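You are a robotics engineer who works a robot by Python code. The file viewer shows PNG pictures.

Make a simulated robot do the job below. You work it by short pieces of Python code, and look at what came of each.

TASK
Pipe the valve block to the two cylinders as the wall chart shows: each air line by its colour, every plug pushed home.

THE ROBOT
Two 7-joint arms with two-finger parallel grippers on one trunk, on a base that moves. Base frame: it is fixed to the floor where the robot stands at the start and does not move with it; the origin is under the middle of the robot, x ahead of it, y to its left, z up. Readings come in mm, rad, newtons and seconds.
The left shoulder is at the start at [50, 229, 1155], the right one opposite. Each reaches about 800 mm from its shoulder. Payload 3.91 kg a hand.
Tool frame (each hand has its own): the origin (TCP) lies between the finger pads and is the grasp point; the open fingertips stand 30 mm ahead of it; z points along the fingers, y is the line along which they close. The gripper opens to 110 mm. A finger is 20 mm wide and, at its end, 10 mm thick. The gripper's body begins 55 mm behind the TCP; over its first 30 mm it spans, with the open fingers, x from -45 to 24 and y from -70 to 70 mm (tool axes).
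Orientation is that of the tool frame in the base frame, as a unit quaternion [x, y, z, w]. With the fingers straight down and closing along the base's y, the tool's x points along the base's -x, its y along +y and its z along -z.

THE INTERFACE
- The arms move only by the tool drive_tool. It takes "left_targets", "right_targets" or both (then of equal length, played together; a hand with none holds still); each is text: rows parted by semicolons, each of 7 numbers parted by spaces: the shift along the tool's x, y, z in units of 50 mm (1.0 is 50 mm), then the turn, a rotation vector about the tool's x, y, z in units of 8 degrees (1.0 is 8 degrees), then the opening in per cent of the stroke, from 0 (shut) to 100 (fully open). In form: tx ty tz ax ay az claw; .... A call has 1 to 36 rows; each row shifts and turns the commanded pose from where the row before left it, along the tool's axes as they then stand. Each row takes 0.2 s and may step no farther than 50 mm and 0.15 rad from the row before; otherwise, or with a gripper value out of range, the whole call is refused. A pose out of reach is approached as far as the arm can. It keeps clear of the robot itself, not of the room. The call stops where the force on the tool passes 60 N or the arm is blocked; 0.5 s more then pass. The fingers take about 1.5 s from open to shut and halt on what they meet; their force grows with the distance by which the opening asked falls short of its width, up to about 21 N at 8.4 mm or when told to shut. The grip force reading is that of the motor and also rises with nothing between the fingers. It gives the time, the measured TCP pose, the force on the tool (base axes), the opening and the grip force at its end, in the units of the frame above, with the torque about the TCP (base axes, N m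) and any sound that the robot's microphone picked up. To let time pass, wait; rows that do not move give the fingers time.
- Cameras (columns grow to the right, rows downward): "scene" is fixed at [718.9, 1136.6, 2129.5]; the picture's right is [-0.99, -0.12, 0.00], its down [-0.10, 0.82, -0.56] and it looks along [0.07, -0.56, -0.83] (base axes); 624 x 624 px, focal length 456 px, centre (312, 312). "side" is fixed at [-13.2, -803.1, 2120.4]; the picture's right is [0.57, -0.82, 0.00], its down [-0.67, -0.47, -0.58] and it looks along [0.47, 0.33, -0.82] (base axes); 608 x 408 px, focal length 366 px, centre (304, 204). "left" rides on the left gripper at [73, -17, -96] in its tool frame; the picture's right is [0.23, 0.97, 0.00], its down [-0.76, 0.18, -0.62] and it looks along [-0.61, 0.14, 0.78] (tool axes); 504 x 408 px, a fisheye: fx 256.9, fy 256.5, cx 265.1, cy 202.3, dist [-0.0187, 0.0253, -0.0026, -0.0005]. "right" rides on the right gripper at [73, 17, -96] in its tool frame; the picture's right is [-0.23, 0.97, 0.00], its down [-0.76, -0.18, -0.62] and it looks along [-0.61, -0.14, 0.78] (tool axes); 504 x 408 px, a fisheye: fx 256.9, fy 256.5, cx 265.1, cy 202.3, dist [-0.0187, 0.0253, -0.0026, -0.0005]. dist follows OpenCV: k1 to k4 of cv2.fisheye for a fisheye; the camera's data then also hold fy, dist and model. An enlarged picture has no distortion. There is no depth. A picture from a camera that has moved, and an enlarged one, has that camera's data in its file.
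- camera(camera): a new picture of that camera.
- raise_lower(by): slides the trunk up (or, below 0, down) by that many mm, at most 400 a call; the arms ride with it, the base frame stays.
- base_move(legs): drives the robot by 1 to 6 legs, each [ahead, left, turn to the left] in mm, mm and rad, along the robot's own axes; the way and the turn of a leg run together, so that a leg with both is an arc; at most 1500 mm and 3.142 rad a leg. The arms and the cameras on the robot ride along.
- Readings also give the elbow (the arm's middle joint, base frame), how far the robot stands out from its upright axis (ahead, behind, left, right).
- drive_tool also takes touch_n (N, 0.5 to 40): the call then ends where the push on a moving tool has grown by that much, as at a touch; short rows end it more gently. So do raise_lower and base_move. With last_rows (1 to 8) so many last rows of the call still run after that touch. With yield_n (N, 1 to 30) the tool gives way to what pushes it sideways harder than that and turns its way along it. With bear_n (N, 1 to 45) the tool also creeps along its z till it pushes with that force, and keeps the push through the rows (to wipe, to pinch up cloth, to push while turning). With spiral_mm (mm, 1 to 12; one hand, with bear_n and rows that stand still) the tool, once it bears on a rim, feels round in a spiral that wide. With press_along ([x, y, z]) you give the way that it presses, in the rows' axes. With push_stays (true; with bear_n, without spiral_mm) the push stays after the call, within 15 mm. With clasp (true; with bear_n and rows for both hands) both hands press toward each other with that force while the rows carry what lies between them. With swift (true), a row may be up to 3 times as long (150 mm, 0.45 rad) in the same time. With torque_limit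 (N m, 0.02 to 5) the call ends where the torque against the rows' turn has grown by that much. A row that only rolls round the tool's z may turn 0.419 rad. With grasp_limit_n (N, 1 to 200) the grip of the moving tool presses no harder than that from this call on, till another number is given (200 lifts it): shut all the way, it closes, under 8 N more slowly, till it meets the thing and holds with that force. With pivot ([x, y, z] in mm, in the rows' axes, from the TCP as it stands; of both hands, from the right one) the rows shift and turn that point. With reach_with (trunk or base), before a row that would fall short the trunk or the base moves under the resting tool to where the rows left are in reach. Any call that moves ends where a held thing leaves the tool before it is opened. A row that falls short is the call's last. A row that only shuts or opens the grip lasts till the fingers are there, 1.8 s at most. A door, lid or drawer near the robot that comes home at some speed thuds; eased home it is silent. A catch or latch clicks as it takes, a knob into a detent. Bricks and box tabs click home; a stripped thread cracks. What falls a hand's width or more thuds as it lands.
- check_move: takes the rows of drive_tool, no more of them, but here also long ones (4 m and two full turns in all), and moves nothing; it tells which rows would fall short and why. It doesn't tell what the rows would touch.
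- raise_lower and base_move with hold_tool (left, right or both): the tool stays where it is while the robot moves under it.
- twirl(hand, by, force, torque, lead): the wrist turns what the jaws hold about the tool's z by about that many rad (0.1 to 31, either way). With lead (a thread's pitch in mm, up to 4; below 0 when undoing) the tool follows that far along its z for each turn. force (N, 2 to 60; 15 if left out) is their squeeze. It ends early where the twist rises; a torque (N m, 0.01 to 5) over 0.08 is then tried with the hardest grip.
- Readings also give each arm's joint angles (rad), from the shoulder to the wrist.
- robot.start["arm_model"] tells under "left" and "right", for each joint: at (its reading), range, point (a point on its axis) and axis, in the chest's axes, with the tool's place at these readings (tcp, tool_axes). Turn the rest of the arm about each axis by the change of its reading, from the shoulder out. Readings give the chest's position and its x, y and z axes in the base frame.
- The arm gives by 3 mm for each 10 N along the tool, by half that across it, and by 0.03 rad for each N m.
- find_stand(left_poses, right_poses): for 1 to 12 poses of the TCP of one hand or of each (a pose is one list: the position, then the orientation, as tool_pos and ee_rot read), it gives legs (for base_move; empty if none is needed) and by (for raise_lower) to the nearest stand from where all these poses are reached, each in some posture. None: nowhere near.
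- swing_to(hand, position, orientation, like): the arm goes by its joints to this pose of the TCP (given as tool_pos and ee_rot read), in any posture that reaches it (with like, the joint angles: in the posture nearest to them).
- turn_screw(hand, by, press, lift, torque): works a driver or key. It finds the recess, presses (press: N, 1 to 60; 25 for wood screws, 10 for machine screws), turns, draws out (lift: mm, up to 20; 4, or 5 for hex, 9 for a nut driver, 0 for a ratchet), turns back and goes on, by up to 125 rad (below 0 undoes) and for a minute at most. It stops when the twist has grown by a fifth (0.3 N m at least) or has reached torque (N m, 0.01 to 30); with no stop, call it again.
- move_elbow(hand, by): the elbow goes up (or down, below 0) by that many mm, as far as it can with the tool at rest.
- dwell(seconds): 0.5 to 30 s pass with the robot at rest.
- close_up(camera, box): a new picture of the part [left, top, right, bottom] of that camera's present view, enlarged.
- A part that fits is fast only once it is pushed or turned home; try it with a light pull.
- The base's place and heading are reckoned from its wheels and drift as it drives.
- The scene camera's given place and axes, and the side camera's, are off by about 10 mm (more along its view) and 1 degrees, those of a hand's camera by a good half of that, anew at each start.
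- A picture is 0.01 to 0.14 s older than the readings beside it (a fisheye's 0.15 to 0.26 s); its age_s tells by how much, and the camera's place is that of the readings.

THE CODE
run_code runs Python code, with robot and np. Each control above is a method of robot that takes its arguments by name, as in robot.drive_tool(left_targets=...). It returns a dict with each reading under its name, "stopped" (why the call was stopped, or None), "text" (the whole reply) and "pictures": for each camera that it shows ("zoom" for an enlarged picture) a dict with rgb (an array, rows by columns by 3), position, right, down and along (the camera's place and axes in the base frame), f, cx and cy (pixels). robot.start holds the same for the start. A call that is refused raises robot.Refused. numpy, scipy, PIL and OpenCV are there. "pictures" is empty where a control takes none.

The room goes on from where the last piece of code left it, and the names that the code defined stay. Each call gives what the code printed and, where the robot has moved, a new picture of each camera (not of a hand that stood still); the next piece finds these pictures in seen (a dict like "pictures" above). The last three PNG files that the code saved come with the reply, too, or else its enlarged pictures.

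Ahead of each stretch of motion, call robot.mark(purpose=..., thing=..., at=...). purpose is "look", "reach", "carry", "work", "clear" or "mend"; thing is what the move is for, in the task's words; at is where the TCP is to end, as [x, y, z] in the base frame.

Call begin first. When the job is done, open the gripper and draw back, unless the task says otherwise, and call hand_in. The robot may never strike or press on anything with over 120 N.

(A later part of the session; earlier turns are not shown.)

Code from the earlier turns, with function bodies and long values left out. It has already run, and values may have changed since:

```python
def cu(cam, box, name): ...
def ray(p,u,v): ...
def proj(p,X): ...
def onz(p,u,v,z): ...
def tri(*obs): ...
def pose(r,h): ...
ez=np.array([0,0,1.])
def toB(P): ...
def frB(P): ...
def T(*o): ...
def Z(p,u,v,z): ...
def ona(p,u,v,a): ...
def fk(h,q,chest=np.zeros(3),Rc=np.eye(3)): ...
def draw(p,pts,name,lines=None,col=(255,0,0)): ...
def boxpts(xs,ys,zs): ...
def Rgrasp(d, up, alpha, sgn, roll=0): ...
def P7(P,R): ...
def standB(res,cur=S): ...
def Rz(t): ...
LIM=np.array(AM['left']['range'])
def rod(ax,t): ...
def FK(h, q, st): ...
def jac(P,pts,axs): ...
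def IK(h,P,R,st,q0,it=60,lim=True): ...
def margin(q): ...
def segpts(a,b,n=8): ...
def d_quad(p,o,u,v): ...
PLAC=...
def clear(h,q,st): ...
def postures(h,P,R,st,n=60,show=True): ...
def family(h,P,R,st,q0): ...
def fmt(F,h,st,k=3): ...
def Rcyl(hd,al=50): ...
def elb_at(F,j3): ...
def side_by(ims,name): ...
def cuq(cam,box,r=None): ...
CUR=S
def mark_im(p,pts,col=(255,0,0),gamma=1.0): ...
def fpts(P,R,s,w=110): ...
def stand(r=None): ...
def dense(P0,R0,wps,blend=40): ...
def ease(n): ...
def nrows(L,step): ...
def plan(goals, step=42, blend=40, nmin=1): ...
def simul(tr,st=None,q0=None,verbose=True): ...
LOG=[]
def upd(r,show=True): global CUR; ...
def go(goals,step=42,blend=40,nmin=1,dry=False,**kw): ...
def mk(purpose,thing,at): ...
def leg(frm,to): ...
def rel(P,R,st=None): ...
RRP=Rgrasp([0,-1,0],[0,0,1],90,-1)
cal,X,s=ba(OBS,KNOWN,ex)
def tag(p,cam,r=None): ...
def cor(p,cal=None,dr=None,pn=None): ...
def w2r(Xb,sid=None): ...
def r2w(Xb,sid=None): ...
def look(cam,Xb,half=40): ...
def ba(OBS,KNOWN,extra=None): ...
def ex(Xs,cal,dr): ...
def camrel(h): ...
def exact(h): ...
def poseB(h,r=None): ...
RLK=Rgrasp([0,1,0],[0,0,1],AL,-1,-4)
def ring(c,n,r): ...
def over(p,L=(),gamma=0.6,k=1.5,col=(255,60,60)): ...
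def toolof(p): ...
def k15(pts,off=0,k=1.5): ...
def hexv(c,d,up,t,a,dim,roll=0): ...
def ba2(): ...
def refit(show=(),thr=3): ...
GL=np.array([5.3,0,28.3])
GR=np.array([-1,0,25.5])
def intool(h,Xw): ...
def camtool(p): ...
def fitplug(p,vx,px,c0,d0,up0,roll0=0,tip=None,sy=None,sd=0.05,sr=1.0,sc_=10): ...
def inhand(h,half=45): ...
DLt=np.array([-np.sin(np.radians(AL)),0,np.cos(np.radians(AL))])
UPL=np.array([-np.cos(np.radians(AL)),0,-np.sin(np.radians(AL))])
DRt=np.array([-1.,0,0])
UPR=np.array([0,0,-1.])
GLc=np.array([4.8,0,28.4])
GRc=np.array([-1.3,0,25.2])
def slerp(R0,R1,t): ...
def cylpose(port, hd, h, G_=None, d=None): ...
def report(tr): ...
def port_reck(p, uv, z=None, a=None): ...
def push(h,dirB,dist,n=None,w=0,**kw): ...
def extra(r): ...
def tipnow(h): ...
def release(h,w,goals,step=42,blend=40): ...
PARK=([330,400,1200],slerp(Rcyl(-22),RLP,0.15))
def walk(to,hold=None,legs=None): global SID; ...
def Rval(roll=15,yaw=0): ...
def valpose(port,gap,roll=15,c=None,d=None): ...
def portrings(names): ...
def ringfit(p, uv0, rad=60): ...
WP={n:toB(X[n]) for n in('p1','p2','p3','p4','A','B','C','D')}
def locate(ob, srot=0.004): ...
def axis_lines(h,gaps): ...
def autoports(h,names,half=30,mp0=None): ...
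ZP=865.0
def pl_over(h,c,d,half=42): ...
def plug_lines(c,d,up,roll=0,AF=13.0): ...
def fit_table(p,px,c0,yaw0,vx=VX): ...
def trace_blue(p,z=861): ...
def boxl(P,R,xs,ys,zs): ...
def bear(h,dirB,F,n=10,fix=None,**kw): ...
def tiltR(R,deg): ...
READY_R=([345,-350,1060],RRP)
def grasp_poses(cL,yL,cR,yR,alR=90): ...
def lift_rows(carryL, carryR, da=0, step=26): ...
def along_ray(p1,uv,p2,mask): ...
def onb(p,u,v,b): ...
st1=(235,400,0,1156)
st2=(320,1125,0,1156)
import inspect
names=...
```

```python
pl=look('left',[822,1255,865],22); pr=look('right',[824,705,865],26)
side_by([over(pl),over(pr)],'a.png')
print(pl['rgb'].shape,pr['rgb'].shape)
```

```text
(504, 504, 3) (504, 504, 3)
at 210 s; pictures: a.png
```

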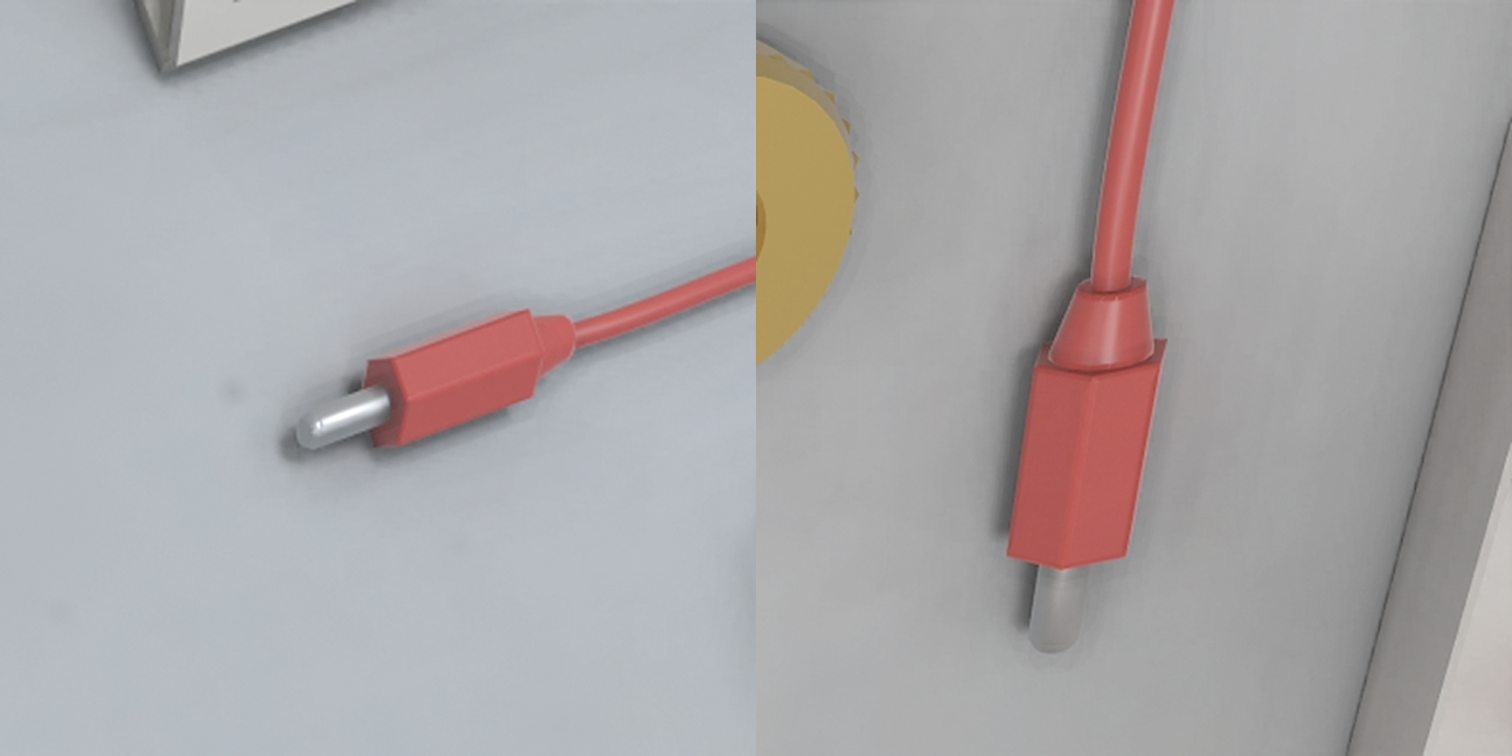

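```python
a=k15([(308,431),(572,332)]); b=k15([(1053,645),(1112,285)],756)
tl,rl=[port_reck(pl,u,z=ZP) for u in a]; tr_,rr=[port_reck(pr,u,z=ZP) for u in b]
print(tl,rl,np.linalg.norm(tl-rl),tr_,rr,np.linalg.norm(tr_-rr))
dL=(tl-rl)/np.linalg.norm(tl-rl); dR=(tr_-rr)/np.linalg.norm(tr_-rr)
cL=tl-25*dL; cR=tr_-25*dR; yL=np.arctan2(dL[1],dL[0]); yR=np.arctan2(dR[1],dR[0])
print(cL,np.degrees(yL),cR,np.degrees(yR))
# placard corner seen by the right camera
pp=look('right',[790,640,1000],110); side_by([over(pp,[[r2w(v) for v in (Q[0],Q[0]+Q[1],Q[0]+Q[1]+Q[2],Q[0]+Q[2],Q[0])] for Q in PLAC[:1]])],'a.png')
for alR in (90,86,82):
    (PL,RL_),(PR,RR_)=grasp_poses(cL,yL,cR,yR,alR)
    G={'left':([(PL+[-15,19,75],slerp(exact('left')[1],RL_,.85)),(PL+[0,-6,45],RL_),(PL,RL_)],27),'right':([(PR+[-20,5,100],RR_),(PR+[0,0,45],RR_),(PR,RR_)],27)}
    rows,tr=plan(G,40); print(alR); simul(tr)
```

```text
[ 827.645 1261.425  865.   ] [ 827.968 1214.516  865.   ] 46.910926546275775 [826.529 674.065 865.   ] [826.451 719.917 865.   ] 45.85226897012042
[ 827.817 1236.426  865.   ] 90.39457392179833 [826.486 699.065 865.   ] -89.90279515493617
90
left 16 rows ok True min clr(placard,wall,table) [ 47. 215.  39.] margin 0.17 q [ 1.57  0.03 -2.    1.18 -1.74  1.79 -0.39] elbow [ 677. 1342. 1148.]
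right 16 rows ok True min clr(placard,wall,table) [ 10. 212.  86.] margin 0.16 q [ 1.37  1.06 -1.52  1.35 -1.64  1.43 -1.27] elbow [ 537.  632. 1124.]
86
left 16 rows ok True min clr(placard,wall,table) [ 47. 215.  39.] margin 0.17 q [ 1.57  0.03 -2.    1.18 -1.74  1.79 -0.39] elbow [ 677. 1342. 1148.]
right 16 rows ok True min clr(placard,wall,table) [ 23. 212.  85.] margin 0.16 q [ 1.38  1.04 -1.53  1.38 -1.71  1.45 -1.22] elbow [ 540.  634. 1124.]
82
left 16 rows ok True min clr(placard,wall,table) [ 47. 215.  39.] margin 0.17 q [ 1.57  0.03 -2.    1.18 -1.74  1.79 -0.39] elbow [ 677. 1342. 1148.]
right 16 rows ok True min clr(placard,wall,table) [ 34. 213.  83.] margin 0.16 q [ 1.39  1.03 -1.55  1.41 -1.77  1.48 -1.17] elbow [ 544.  637. 1124.]
at 210 s; pictures: a.png
```

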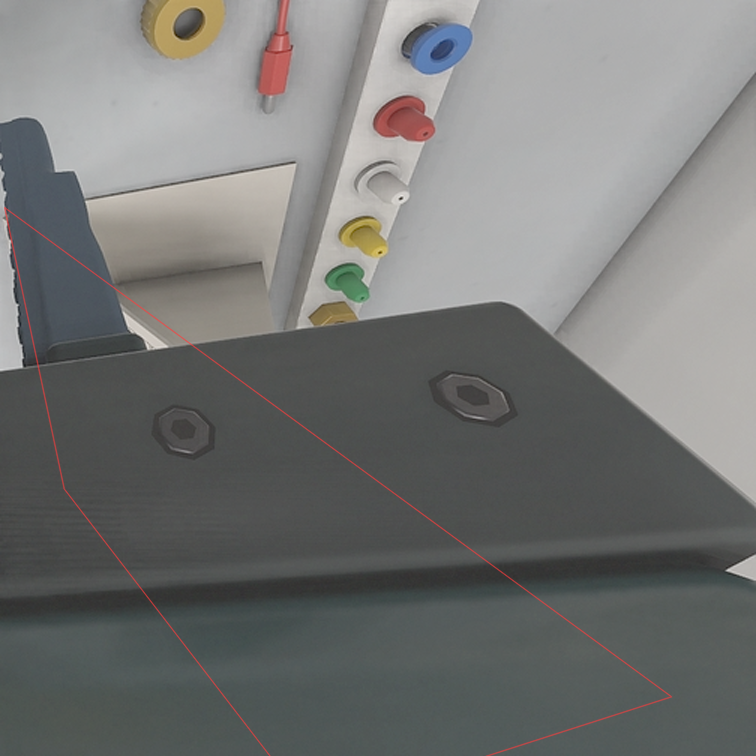

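```python
for u in k15([(296,162),(90,199)]): print(port_reck(pp,u,z=861))
for u in k15([(262,263),(120,285)]): print(port_reck(pp,u,z=862))
print(w2r(np.array([661,639,862.])))
p1=look('right',[700,640,862],70); p2=cuq('scene',[250,270,350,370])
side_by([over(p1,[[r2w(v) for v in (Q[0],Q[0]+Q[1],Q[0]+Q[1]+Q[2],Q[0]+Q[2],Q[0])] for Q in PLAC[:1]]),over(p2,[[v for v in (Q[0],Q[0]+Q[1],Q[0]+Q[1]+Q[2],Q[0]+Q[2],Q[0])] for Q in PLAC[:1]])],'a.png')
(PL,RL_),(PR,RR_)=grasp_poses(cL,yL,cR,yR,86)
q=np.array(CUR['right_joint angles']); q,ok=IK('right',PR,RR_,stand(),[1.38,1.04,-1.53,1.38,-1.71,1.45,-1.22]); print(ok,np.round(FK('right',q,stand())[2]))
print(LIM)
```

```text
[851.065 632.209 861.   ]
[719.575 632.224 861.   ]
[841.654 547.398 862.   ]
[737.073 547.08  862.   ]
[664.84  637.738 862.   ]
True [[ 369.  956. 1157.]
 [ 369.  891. 1157.]
 [ 415.  811. 1148.]
 [ 540.  634. 1124.]
 [ 636.  647. 1109.]
 [ 826.  715. 1080.]
 [ 826.  711. 1025.]]
[[-1.152  2.967]
 [-0.401  2.566]
 [-2.566  2.566]
 [ 0.035  2.513]
 [-2.862  2.862]
 [-2.007  2.007]
 [-3.002  3.002]]
at 210 s; pictures: a.png
```

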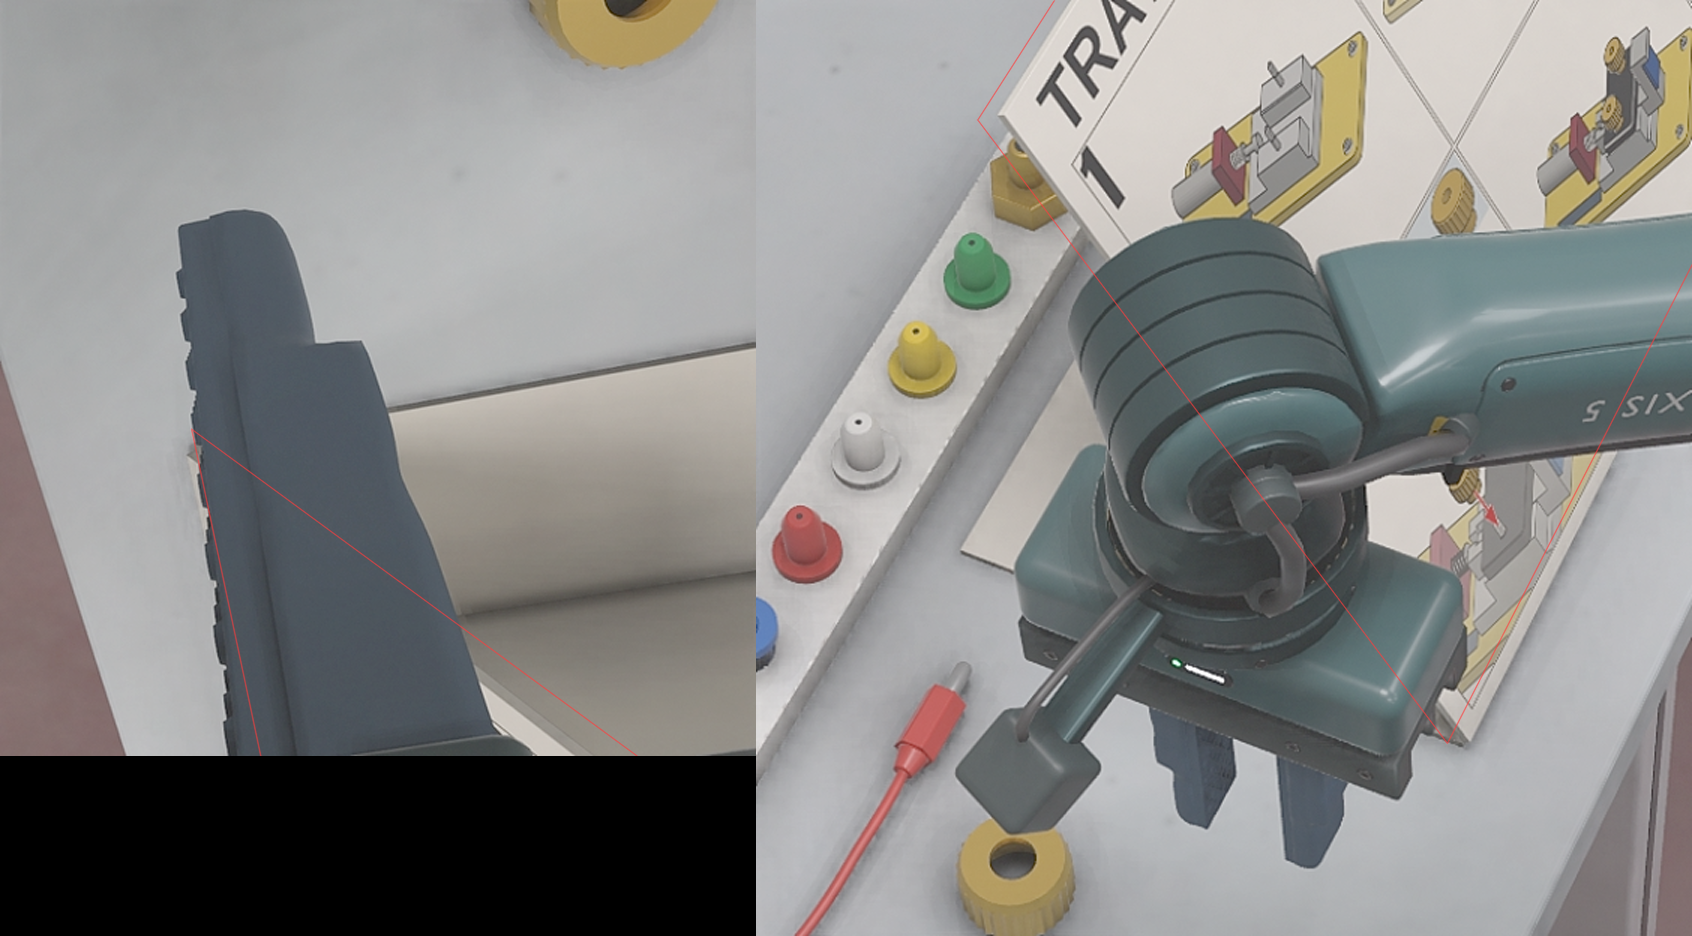

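```python
alR=86
(PL,RL_),(PR,RR_)=grasp_poses(cL,yL,cR,yR,alR)
G={'left':([(PL+[-15,19,120],slerp(exact('left')[1],RL_,.85)),(PL+[0,-6,45],RL_)],27),'right':([(PR+[-25,14,105],RR_),(PR+[0,3,45],RR_)],27)}
rows,tr=plan(G,40); simul(tr); print(robot.check_move(**rows)['text'])
mk('reach','red air line',PR+[0,3,45])
r=go(G,step=40)
```

```text
left 15 rows ok True min clr(placard,wall,table) [ 69. 215.  84.] margin 0.15 q [ 1.65  0.04 -1.96  1.22 -1.7   1.86 -0.4 ] elbow [ 677. 1344. 1173.]
right 15 rows ok True min clr(placard,wall,table) [ 28. 212. 130.] margin 0.16 q [ 1.46  1.06 -1.5   1.41 -1.69  1.55 -1.21] elbow [ 539.  632. 1139.]
every row is in reach
left 15 rows ok True min clr(placard,wall,table) [ 69. 215.  84.] margin 0.15 q [ 1.65  0.04 -1.96  1.22 -1.7   1.86 -0.4 ] elbow [ 677. 1344. 1173.]
right 15 rows ok True min clr(placard,wall,table) [ 28. 212. 130.] margin 0.16 q [ 1.46  1.06 -1.5   1.41 -1.69  1.55 -1.21] elbow [ 539.  632. 1139.]
stopped: None t 213.3 stand [ 317.6 1120.3    0.3 1156.8]
  left [ 824.3 1217.   936.2] F [ 0.3 -0.   0. ] w 29.8 g 0.0 q [ 1.7   0.01 -2.04  1.22 -1.61  1.8  -0.39] elbow [ 677. 1337. 1188.]
  right [828.  705.6 935.6] F [ 0.2  0.1 -0.4] w 29.7 g 0.1 q [ 1.46  1.05 -1.51  1.4  -1.68  1.56 -1.22] elbow [ 541.  633. 1141.]
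  err left [-1.9  0.5  1.4] [-0.34  0.03  0.32]
  err right [1.6 0.7 0.1] [0.13 0.16 0.13]
at 213 s; pictures: scene, right, left, side
```

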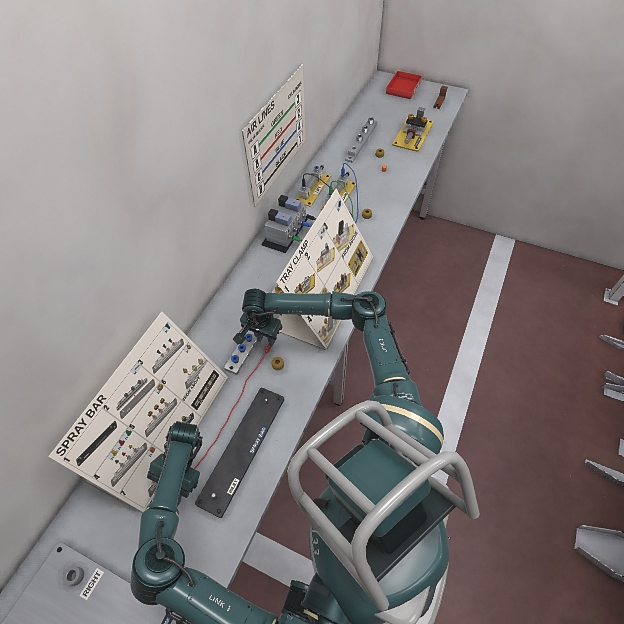

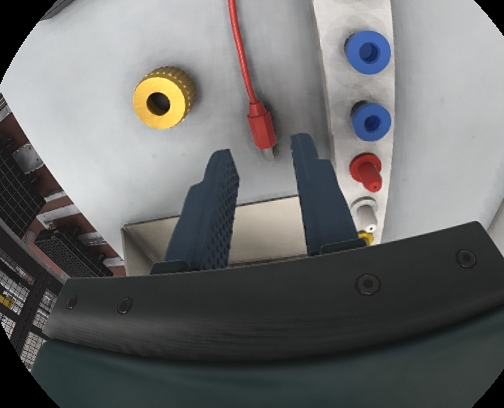

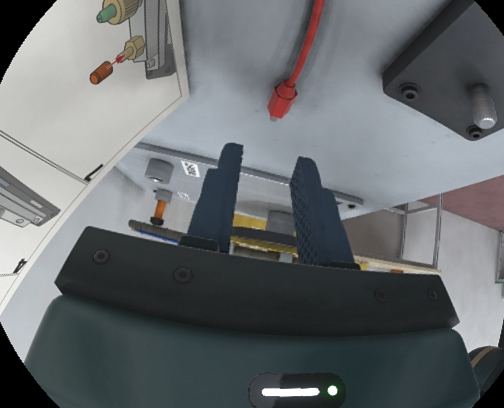

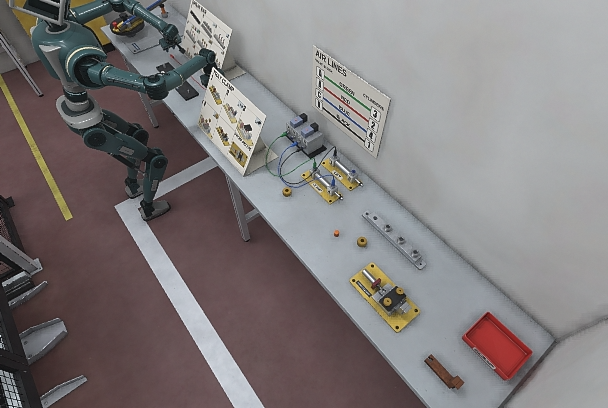

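```python
dv=lambda y:np.array([np.cos(y),np.sin(y),0])
pl,il=pl_over('left',cL,dv(yL)); pr,ir=pl_over('right',cR,dv(yR))
side_by([il,ir],'a.png'); side_by([over(pl),over(pr)],'b.png')
```

```text
at 213 s; pictures: a.png, b.png
```

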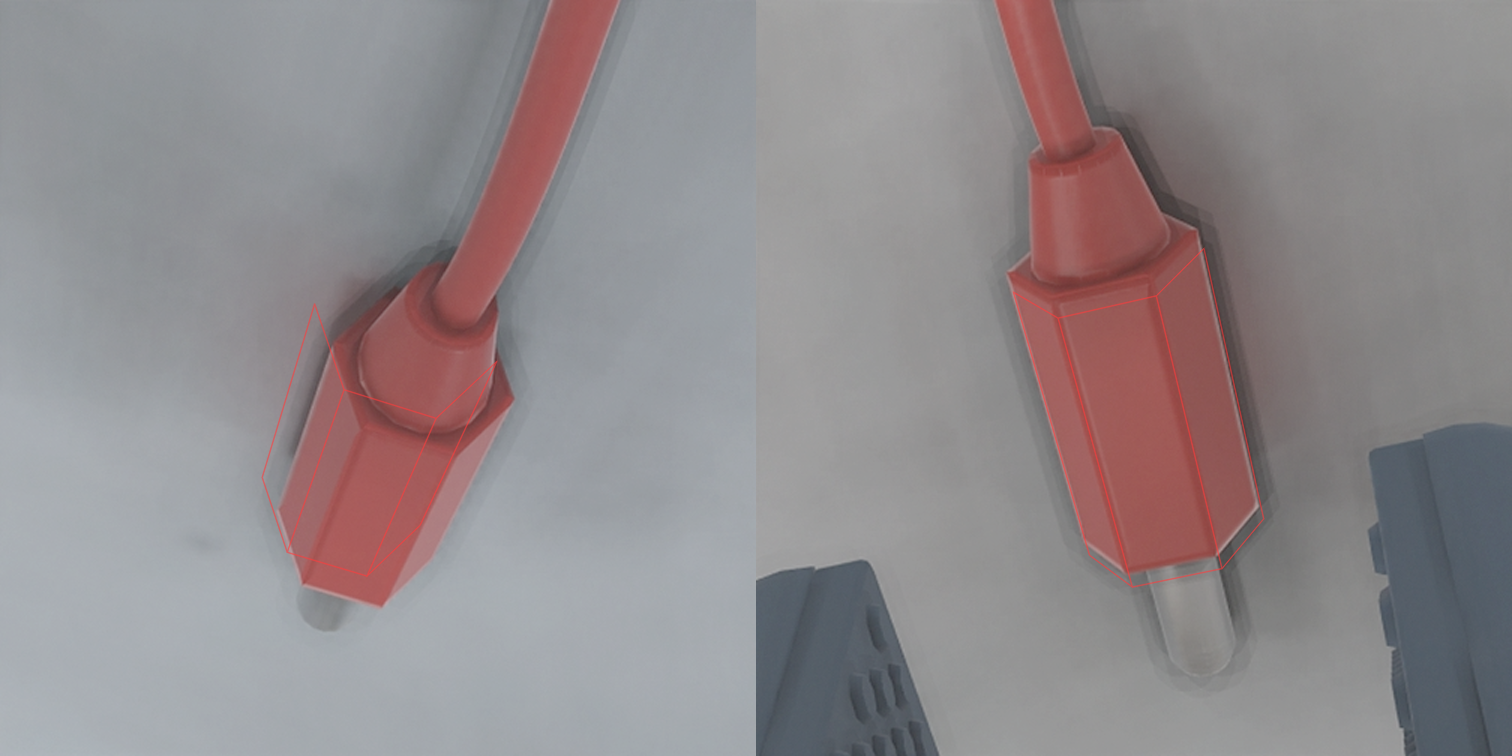

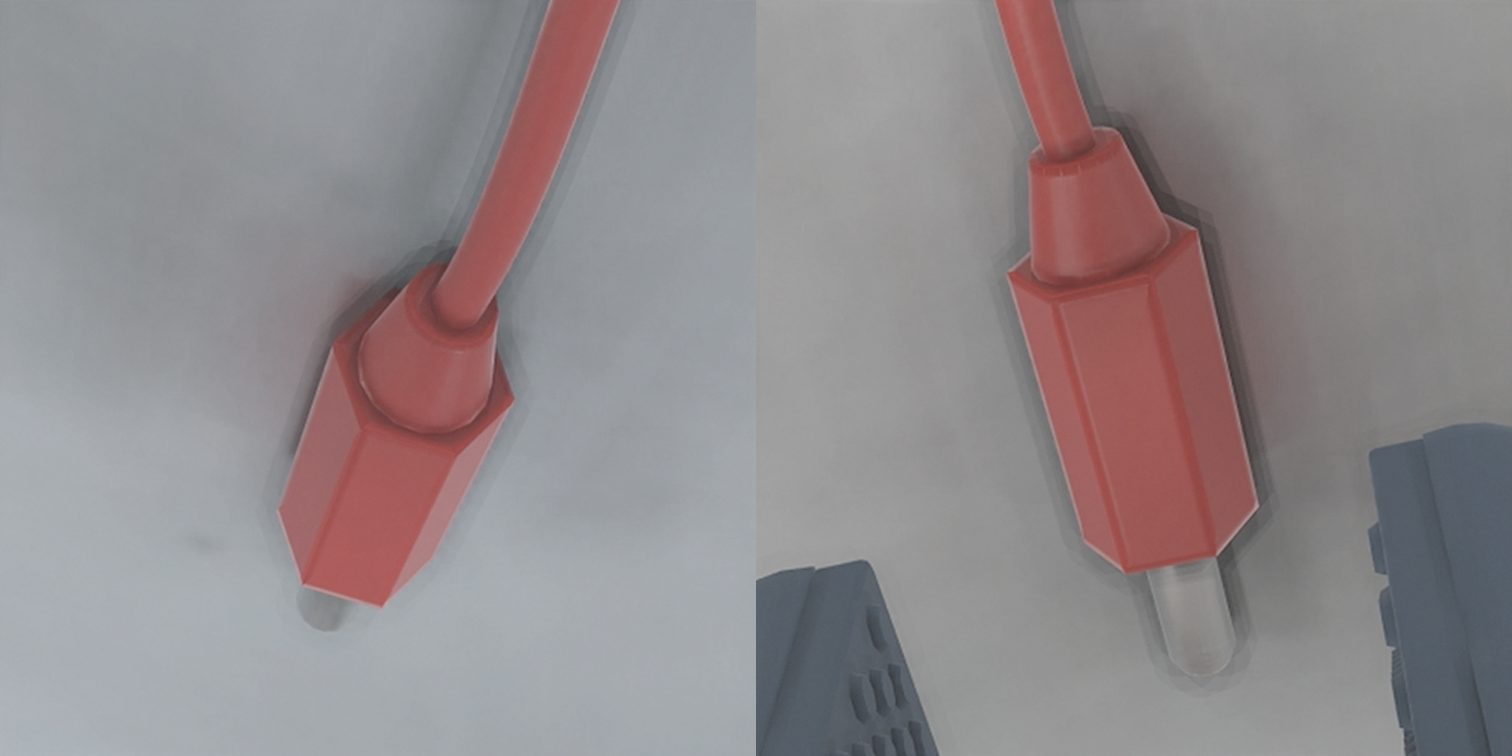

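```python
cL,yL=fit_table(pl,k15([(513,401),(457,453),(363,426),(333,347),(433,561),(382,606),(304,585),(278,511)]),cL,yL)
cR,yR=fit_table(pr,k15([(1197,230),(1149,278),(1055,297),(1009,272),(1259,505),(1216,555),(1126,573),(1083,539)],756),cR,yR)
(PL,RL_),(PR,RR_)=grasp_poses(cL,yL,cR,yR,alR)
print(PL,PR)
# lowest fingertip corners
for P,R in((PL,RL_),(PR,RR_)): print([round((P+R@[x,y,30])[2],1) for x in(-10,10) for y in (-12,12)])
G={'left':([(PL+[0,0,14],RL_),(PL,RL_)],23),'right':([(PR+[0,0,14],RR_),(PR,RR_)],23)}
tr=go(G,step=8,blend=8,dry=True)
for r_ in LOG[-200:]:
    pass
```

```text
plug [ 825.4 1239.   866. ] yaw 90.2 rms 0.98
plug [826.4 700.5 865.1] yaw -90.3 rms 0.62
[ 823.738 1225.084  890.751] [826.431 703.33  890.545]
[np.float64(875.1), np.float64(873.4), np.float64(862.3), np.float64(860.6)]
[np.float64(861.3), np.float64(861.3), np.float64(859.9), np.float64(859.9)]
left 8 rows ok True min clr(placard,wall,table) [ 50. 217.  40.] margin 0.21 q [ 1.62  0.01 -2.09  1.21 -1.66  1.73 -0.37] elbow [ 677. 1338. 1164.]
right 8 rows ok True min clr(placard,wall,table) [ 24. 211.  85.] margin 0.46 q [ 1.38  1.04 -1.54  1.38 -1.71  1.45 -1.21] elbow [ 541.  635. 1125.]
every row is in reach
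at 213 s; pictures: scene, side
```

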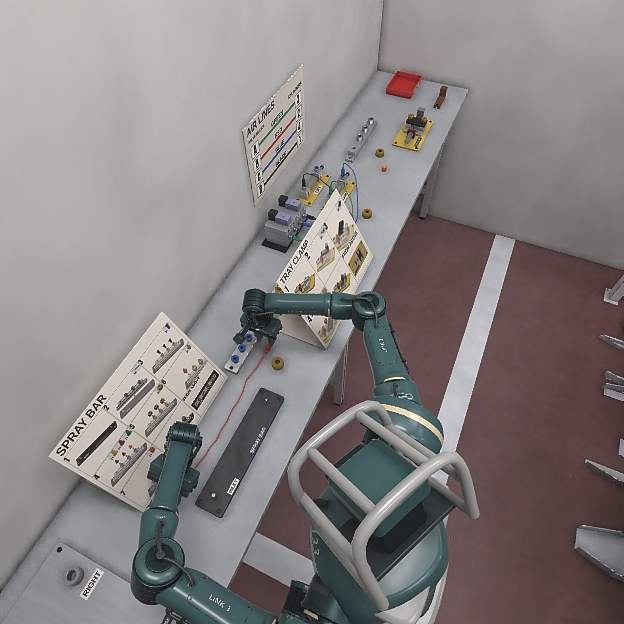

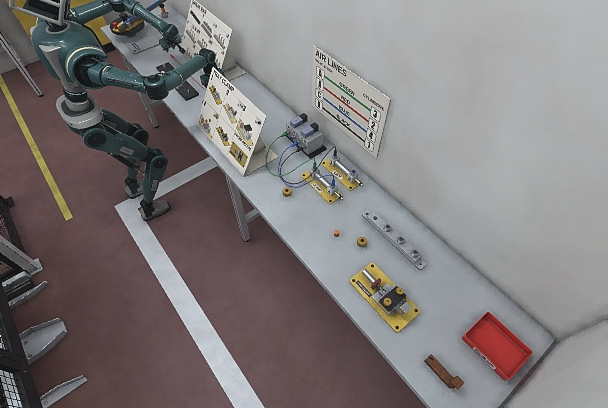

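```python
mk('reach','red air line',PR)
r=go(G,step=8,blend=8,touch_n=3.5)
pl,il=pl_over('left',cL,dv(yL),55); pr,ir=pl_over('right',cR,dv(yR),55)
side_by([il,ir],'a.png')
for h,c in(('left',cL),('right',cR)):
    P,R=exact(h); print(h,(R.T@(c-P)).round(1))
```

```text
left 8 rows ok True min clr(placard,wall,table) [ 50. 217.  40.] margin 0.21 q [ 1.62  0.01 -2.09  1.21 -1.66  1.73 -0.37] elbow [ 677. 1338. 1164.]
right 8 rows ok True min clr(placard,wall,table) [ 24. 211.  85.] margin 0.46 q [ 1.38  1.04 -1.54  1.38 -1.71  1.45 -1.21] elbow [ 541.  635. 1125.]
stopped: None t 215.7 stand [ 317.6 1120.3    0.3 1156.8]
  left [ 824.2 1224.4  890.8] F [-0.1  0.4  1. ] w 25.7 g 0.1 q [ 1.62  0.01 -2.09  1.2  -1.66  1.74 -0.38] elbow [ 676. 1337. 1162.]
  right [825.6 701.6 891.9] F [0.  0.5 0.9] w 25.6 g 0.0 q [ 1.38  1.04 -1.53  1.38 -1.7   1.46 -1.22] elbow [ 539.  638. 1123.]
  err left [ 0.5 -0.7  0.1] [ 0.13 -0.05 -0.1 ]
  err right [-0.9 -1.7  1.3] [0.13 0.12 0.03]
left [ 4.9  0.6 28.5]
right [ 0.8  0.9 26.8]
at 216 s; pictures: scene, right, left, side, a.png
```

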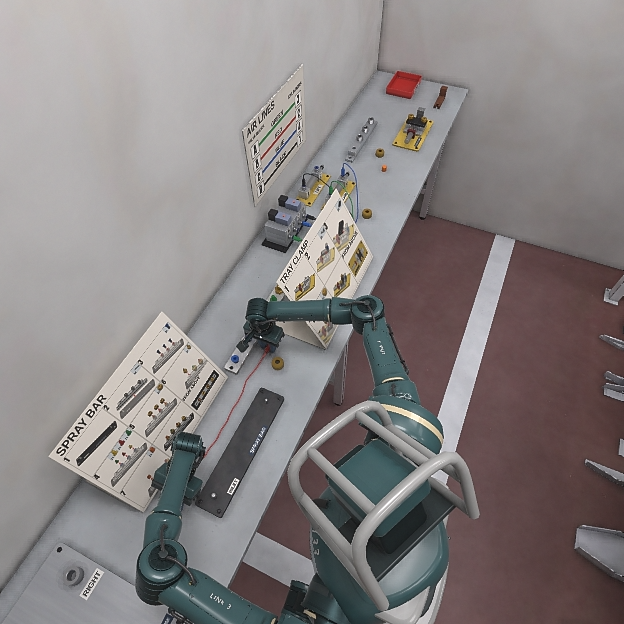

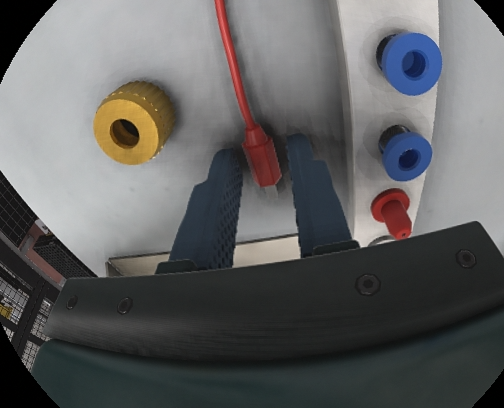

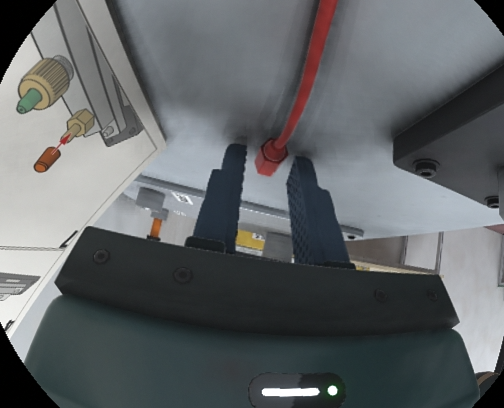

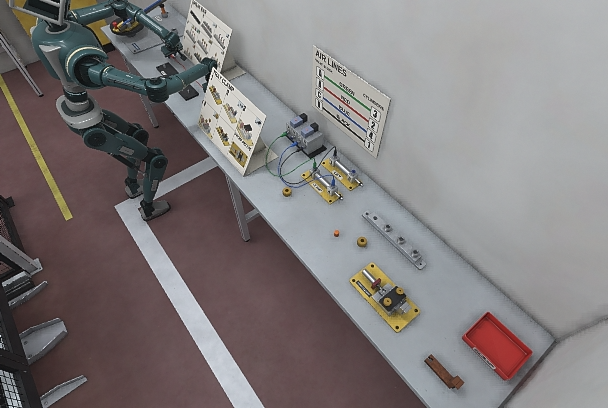

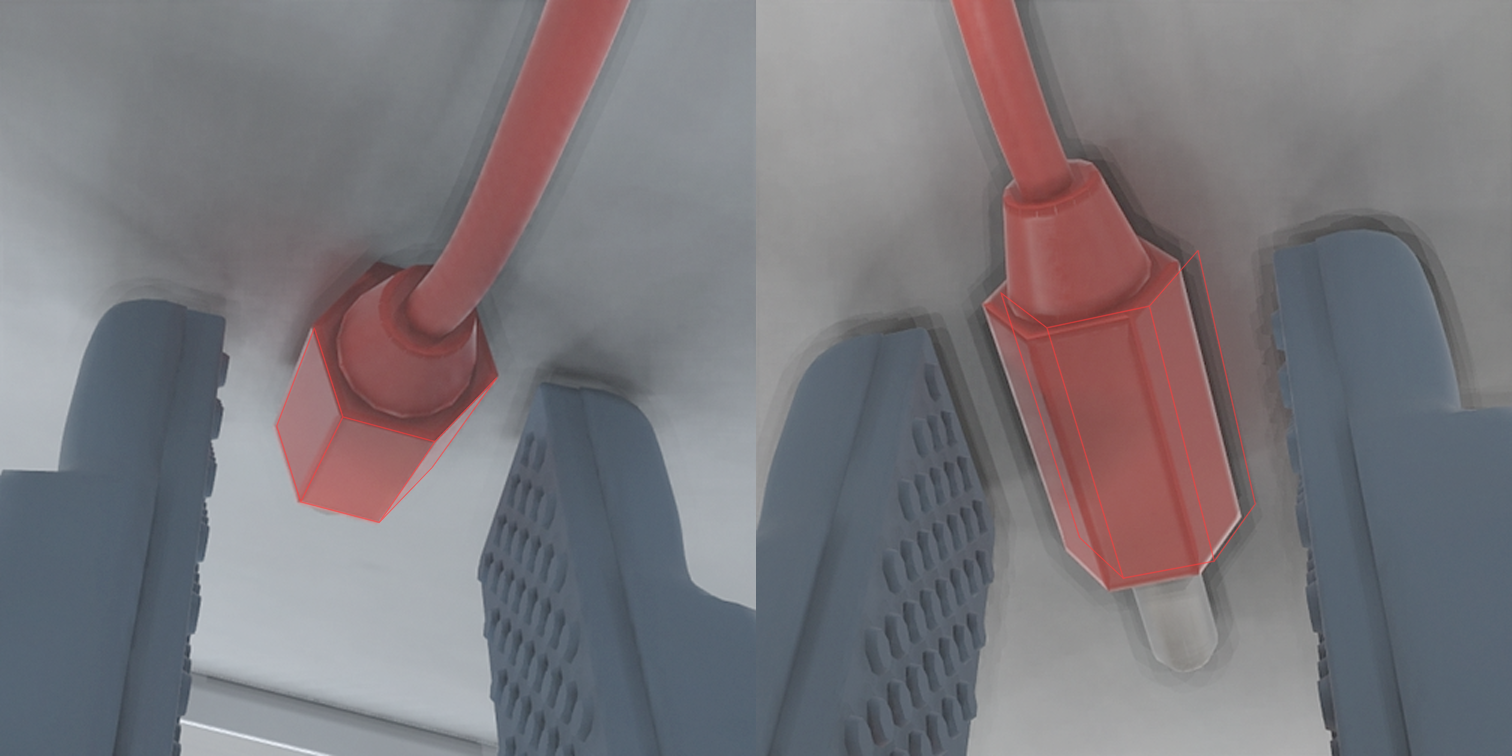

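```python
side_by([over(pl),over(pr)],'b.png')
dR86=RR_.T@dv(yR); upR86=RR_.T@ez; print(dR86,upR86)
c_,d_,u_=fitplug(pr,[(-1,0),(-1,60),(-1,120),(-1,180),(1,0),(1,60),(1,120),(1,180)],k15([(1180,264),(1133,315),(1025,338),(985,305),(1241,516),(1200,572),(1111,590),(1066,547)],756),np.array([0,0,26.]),dR86,upR86,sd=.01,sr=.02,sc_=3)
```

```text
[-0.998 -0.     0.07 ] [-0.07   0.    -0.998]
plug in tool [ 0.64 -0.41 26.06] dir [-0.998  0.005  0.064] alpha 86.4 roll 0.3 rms 0.64
at 216 s; pictures: b.png
```

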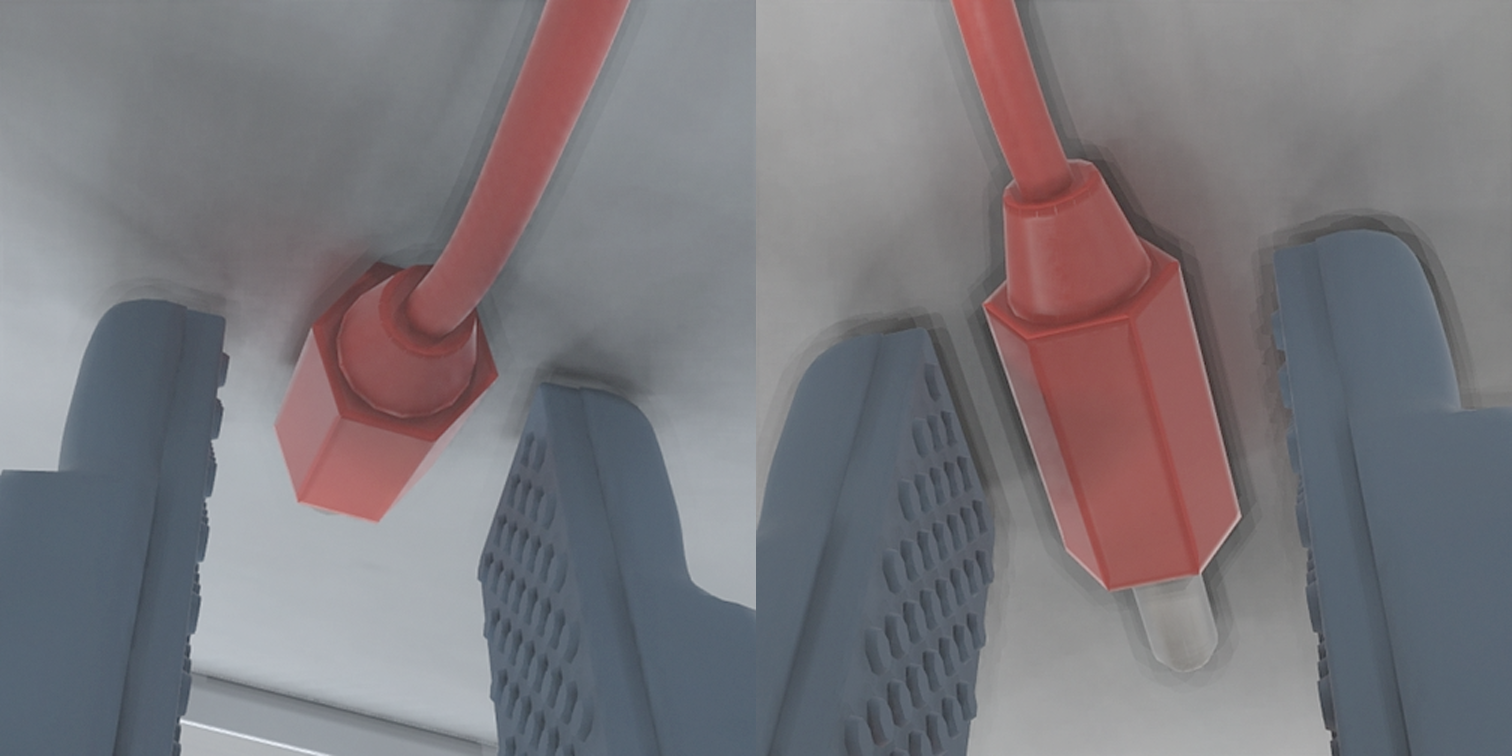

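```python
mk('reach','red air line',exact('right')[0])
r=upd(robot.drive_tool(left_targets='0 0 0 0 0 0 0',right_targets='0 0 0 0 0 0 0'))
h1=inhand('left'); h2=inhand('right'); side_by([over(h1),over(h2)],'a.png')
```

```text
stopped: None t 216.5 stand [ 317.7 1120.3    0.3 1156.8]
  left [ 824.2 1224.3  890.6] F [-0.4 -0.1  0.2] w 13.7 g 21.3 q [ 1.62  0.01 -2.09  1.2  -1.66  1.74 -0.38] elbow [ 678. 1338. 1161.]
  right [825.5 701.7 891.9] F [ 0.3 -0.  -0.1] w 13.8 g 20.8 q [ 1.38  1.04 -1.53  1.38 -1.7   1.46 -1.22] elbow [ 539.  638. 1123.]
at 217 s; pictures: scene, right, left, side, a.png
```

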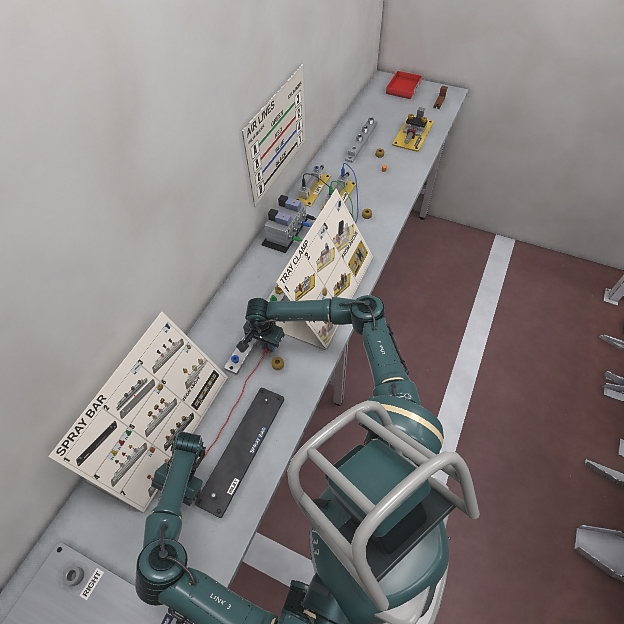

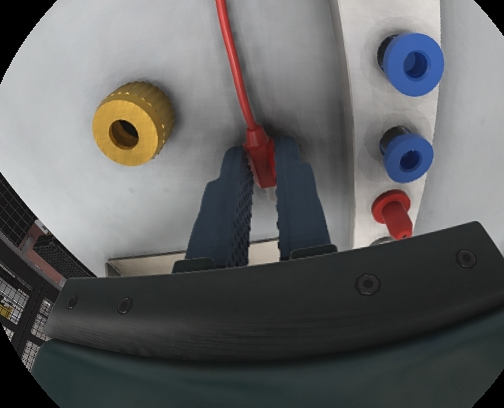

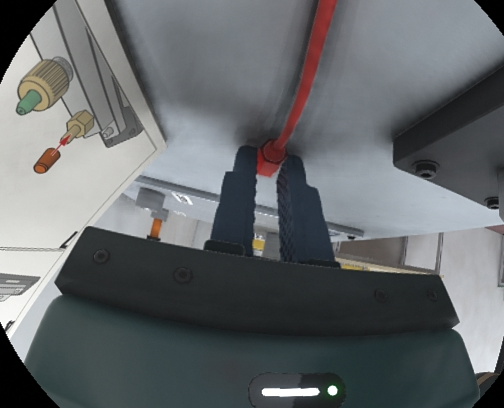

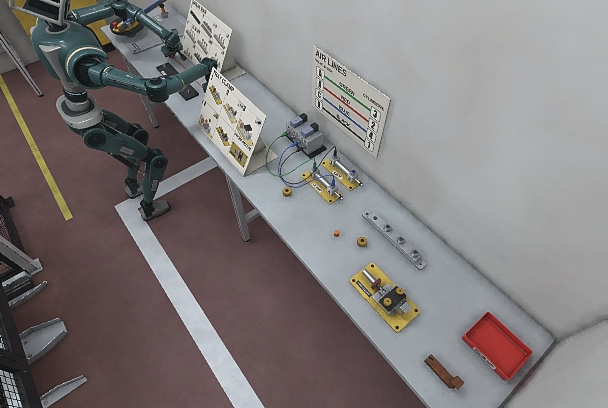

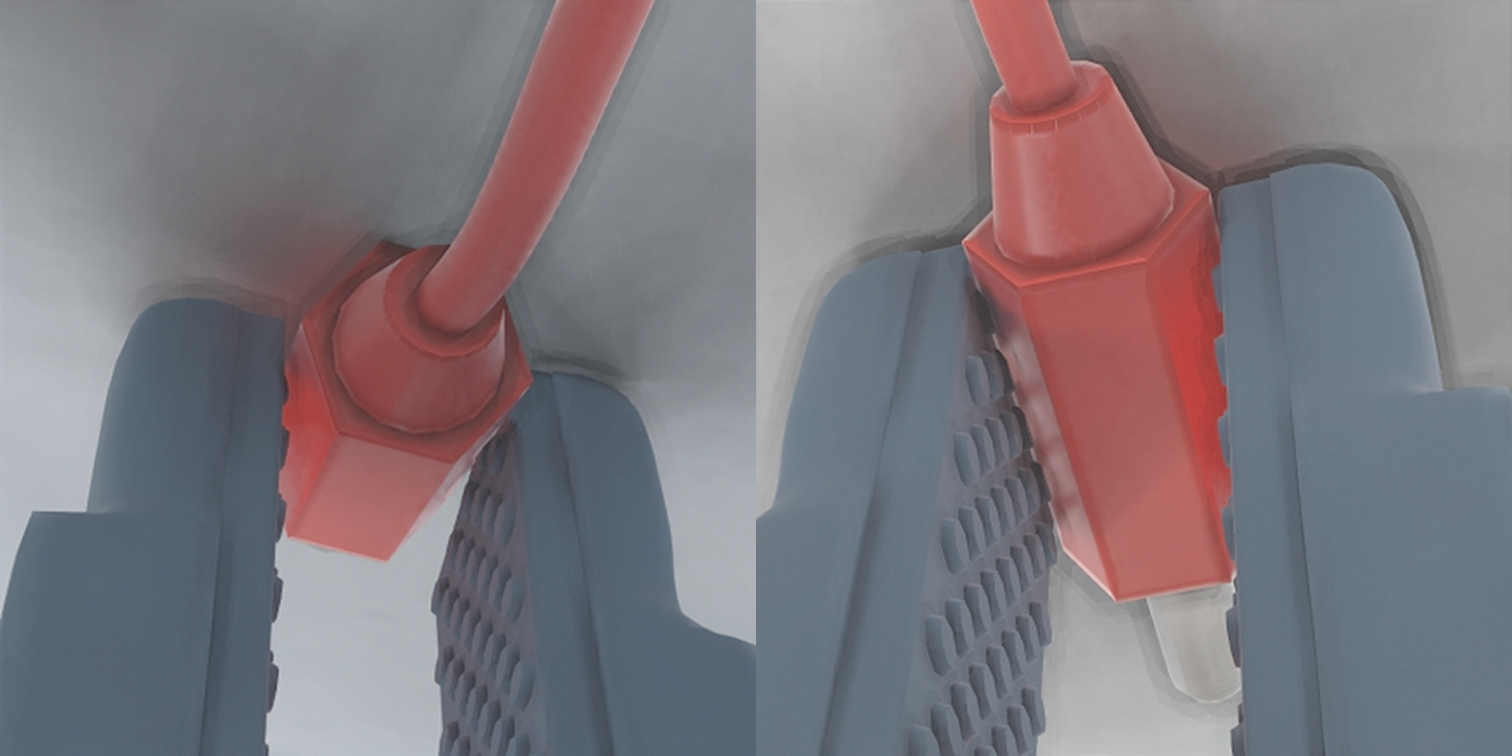

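```python
CL=rel([425,240,1110],slerp(RLK,Rcyl(-12),.75)); CR=rel([440,-175,1090],Rval(0,-65))
PL0,RL0=exact('left'); PR0,RR0=exact('right')
wl=[(PL0+[-25,10,160],slerp(RL0,CL[1],.35)),CL]; wr=[(PR0+[-18,115,150],slerp(RR0,CR[1],.35)),CR]
rows,tr=lift_rows(wl,wr); simul(tr); report(tr); print(robot.check_move(**rows)['text'])
for h in tr: print(h,[tuple(p.round().astype(int)) for p,_ in tr[h]][::2])
```

```text
left 27 rows ok True min clr(placard,wall,table) [ 52. 217.  44.] margin 0.16 q [ 2.05  1.18 -1.67  2.25 -1.67  1.39  0.54] elbow [ 488. 1629. 1219.]
right 27 rows ok True min clr(placard,wall,table) [ 25. 213.  90.] margin 0.16 q [ 1.71  0.73 -1.35  1.79 -1.4   1.85 -0.91] elbow [ 611.  700. 1194.]
plug distance [534, 522, 513, 506, 499, 492, 484, 481, 477, 471, 465, 459, 453, 448, 444, 442, 439, 436, 433, 430, 427, 424, 421, 418, 415, 413, 412]
every row is in reach
left [(np.int64(824), np.int64(1221), np.int64(894)), (np.int64(824), np.int64(1211), np.int64(913)), (np.int64(824), np.int64(1204), np.int64(936)), (np.int64(824), np.int64(1196), np.int64(961)), (np.int64(820), np.int64(1203), np.int64(977)), (np.int64(812), np.int64(1215), np.int64(1005)), (np.int64(804), np.int64(1227), np.int64(1033)), (np.int64(795), np.int64(1243), np.int64(1053)), (np.int64(786), np.int64(1264), np.int64(1064)), (np.int64(776), np.int64(1285), np.int64(1074)), (np.int64(767), np.int64(1307), np.int64(1084)), (np.int64(757), np.int64(1328), np.int64(1094)), (np.int64(747), np.int64(1350), np.int64(1104)), (np.int64(742), np.int64(1362), np.int64(1110))]
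right [(np.int64(825), np.int64(705), np.int64(896)), (np.int64(825), np.int64(715), np.int64(914)), (np.int64(825), np.int64(722), np.int64(938)), (np.int64(825), np.int64(730), np.int64(962)), (np.int64(823), np.int64(742), np.int64(974)), (np.int64(818), np.int64(763), np.int64(993)), (np.int64(814), np.int64(785), np.int64(1012)), (np.int64(809), np.int64(807), np.int64(1030)), (np.int64(802), np.int64(830), np.int64(1045)), (np.int64(793), np.int64(855), np.int64(1056)), (np.int64(784), np.int64(881), np.int64(1065)), (np.int64(774), np.int64(906), np.int64(1075)), (np.int64(764), np.int64(932), np.int64(1084)), (np.int64(759), np.int64(948), np.int64(1090))]
at 217 s; pictures: scene, side
```

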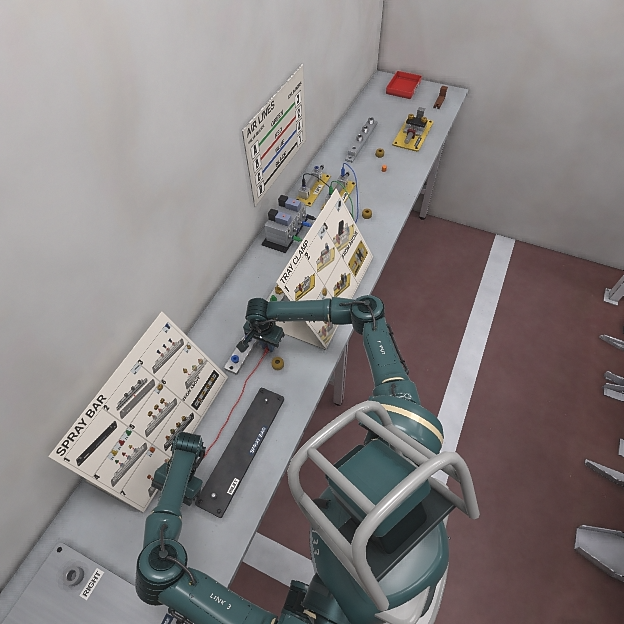

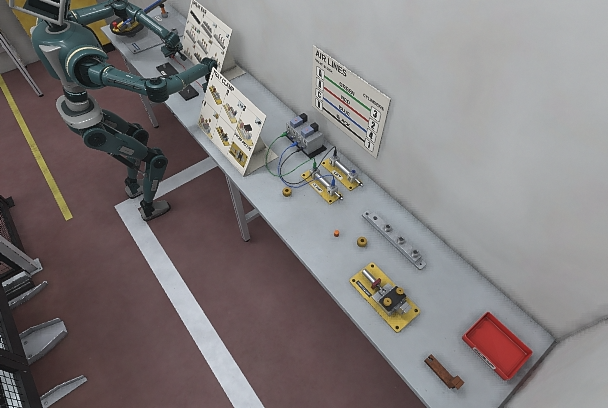

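```python
mk('carry','red air line',CR[0])
r=upd(robot.drive_tool(**rows)); extra(r)
h1=inhand('left'); h2=inhand('right'); side_by([over(h1),over(h2)],'a.png')
```

```text
stopped: None t 222.4 stand [ 318.3 1119.9    0.3 1157.5]
  left [ 741.8 1362.4 1109. ] F [ 0.9 -0.1 -0.3] w 13.7 g 20.9 q [ 2.12  1.17 -1.75  2.25 -1.66  1.36  0.54] elbow [ 486. 1624. 1227.]
  right [ 758.8  948.9 1088.6] F [ 0.4  0.8 -0.9] w 13.8 g 21.4 q [ 1.74  0.73 -1.41  1.79 -1.38  1.82 -0.92] elbow [ 609.  698. 1203.]
at 222 s; pictures: scene, right, left, side, a.png
```

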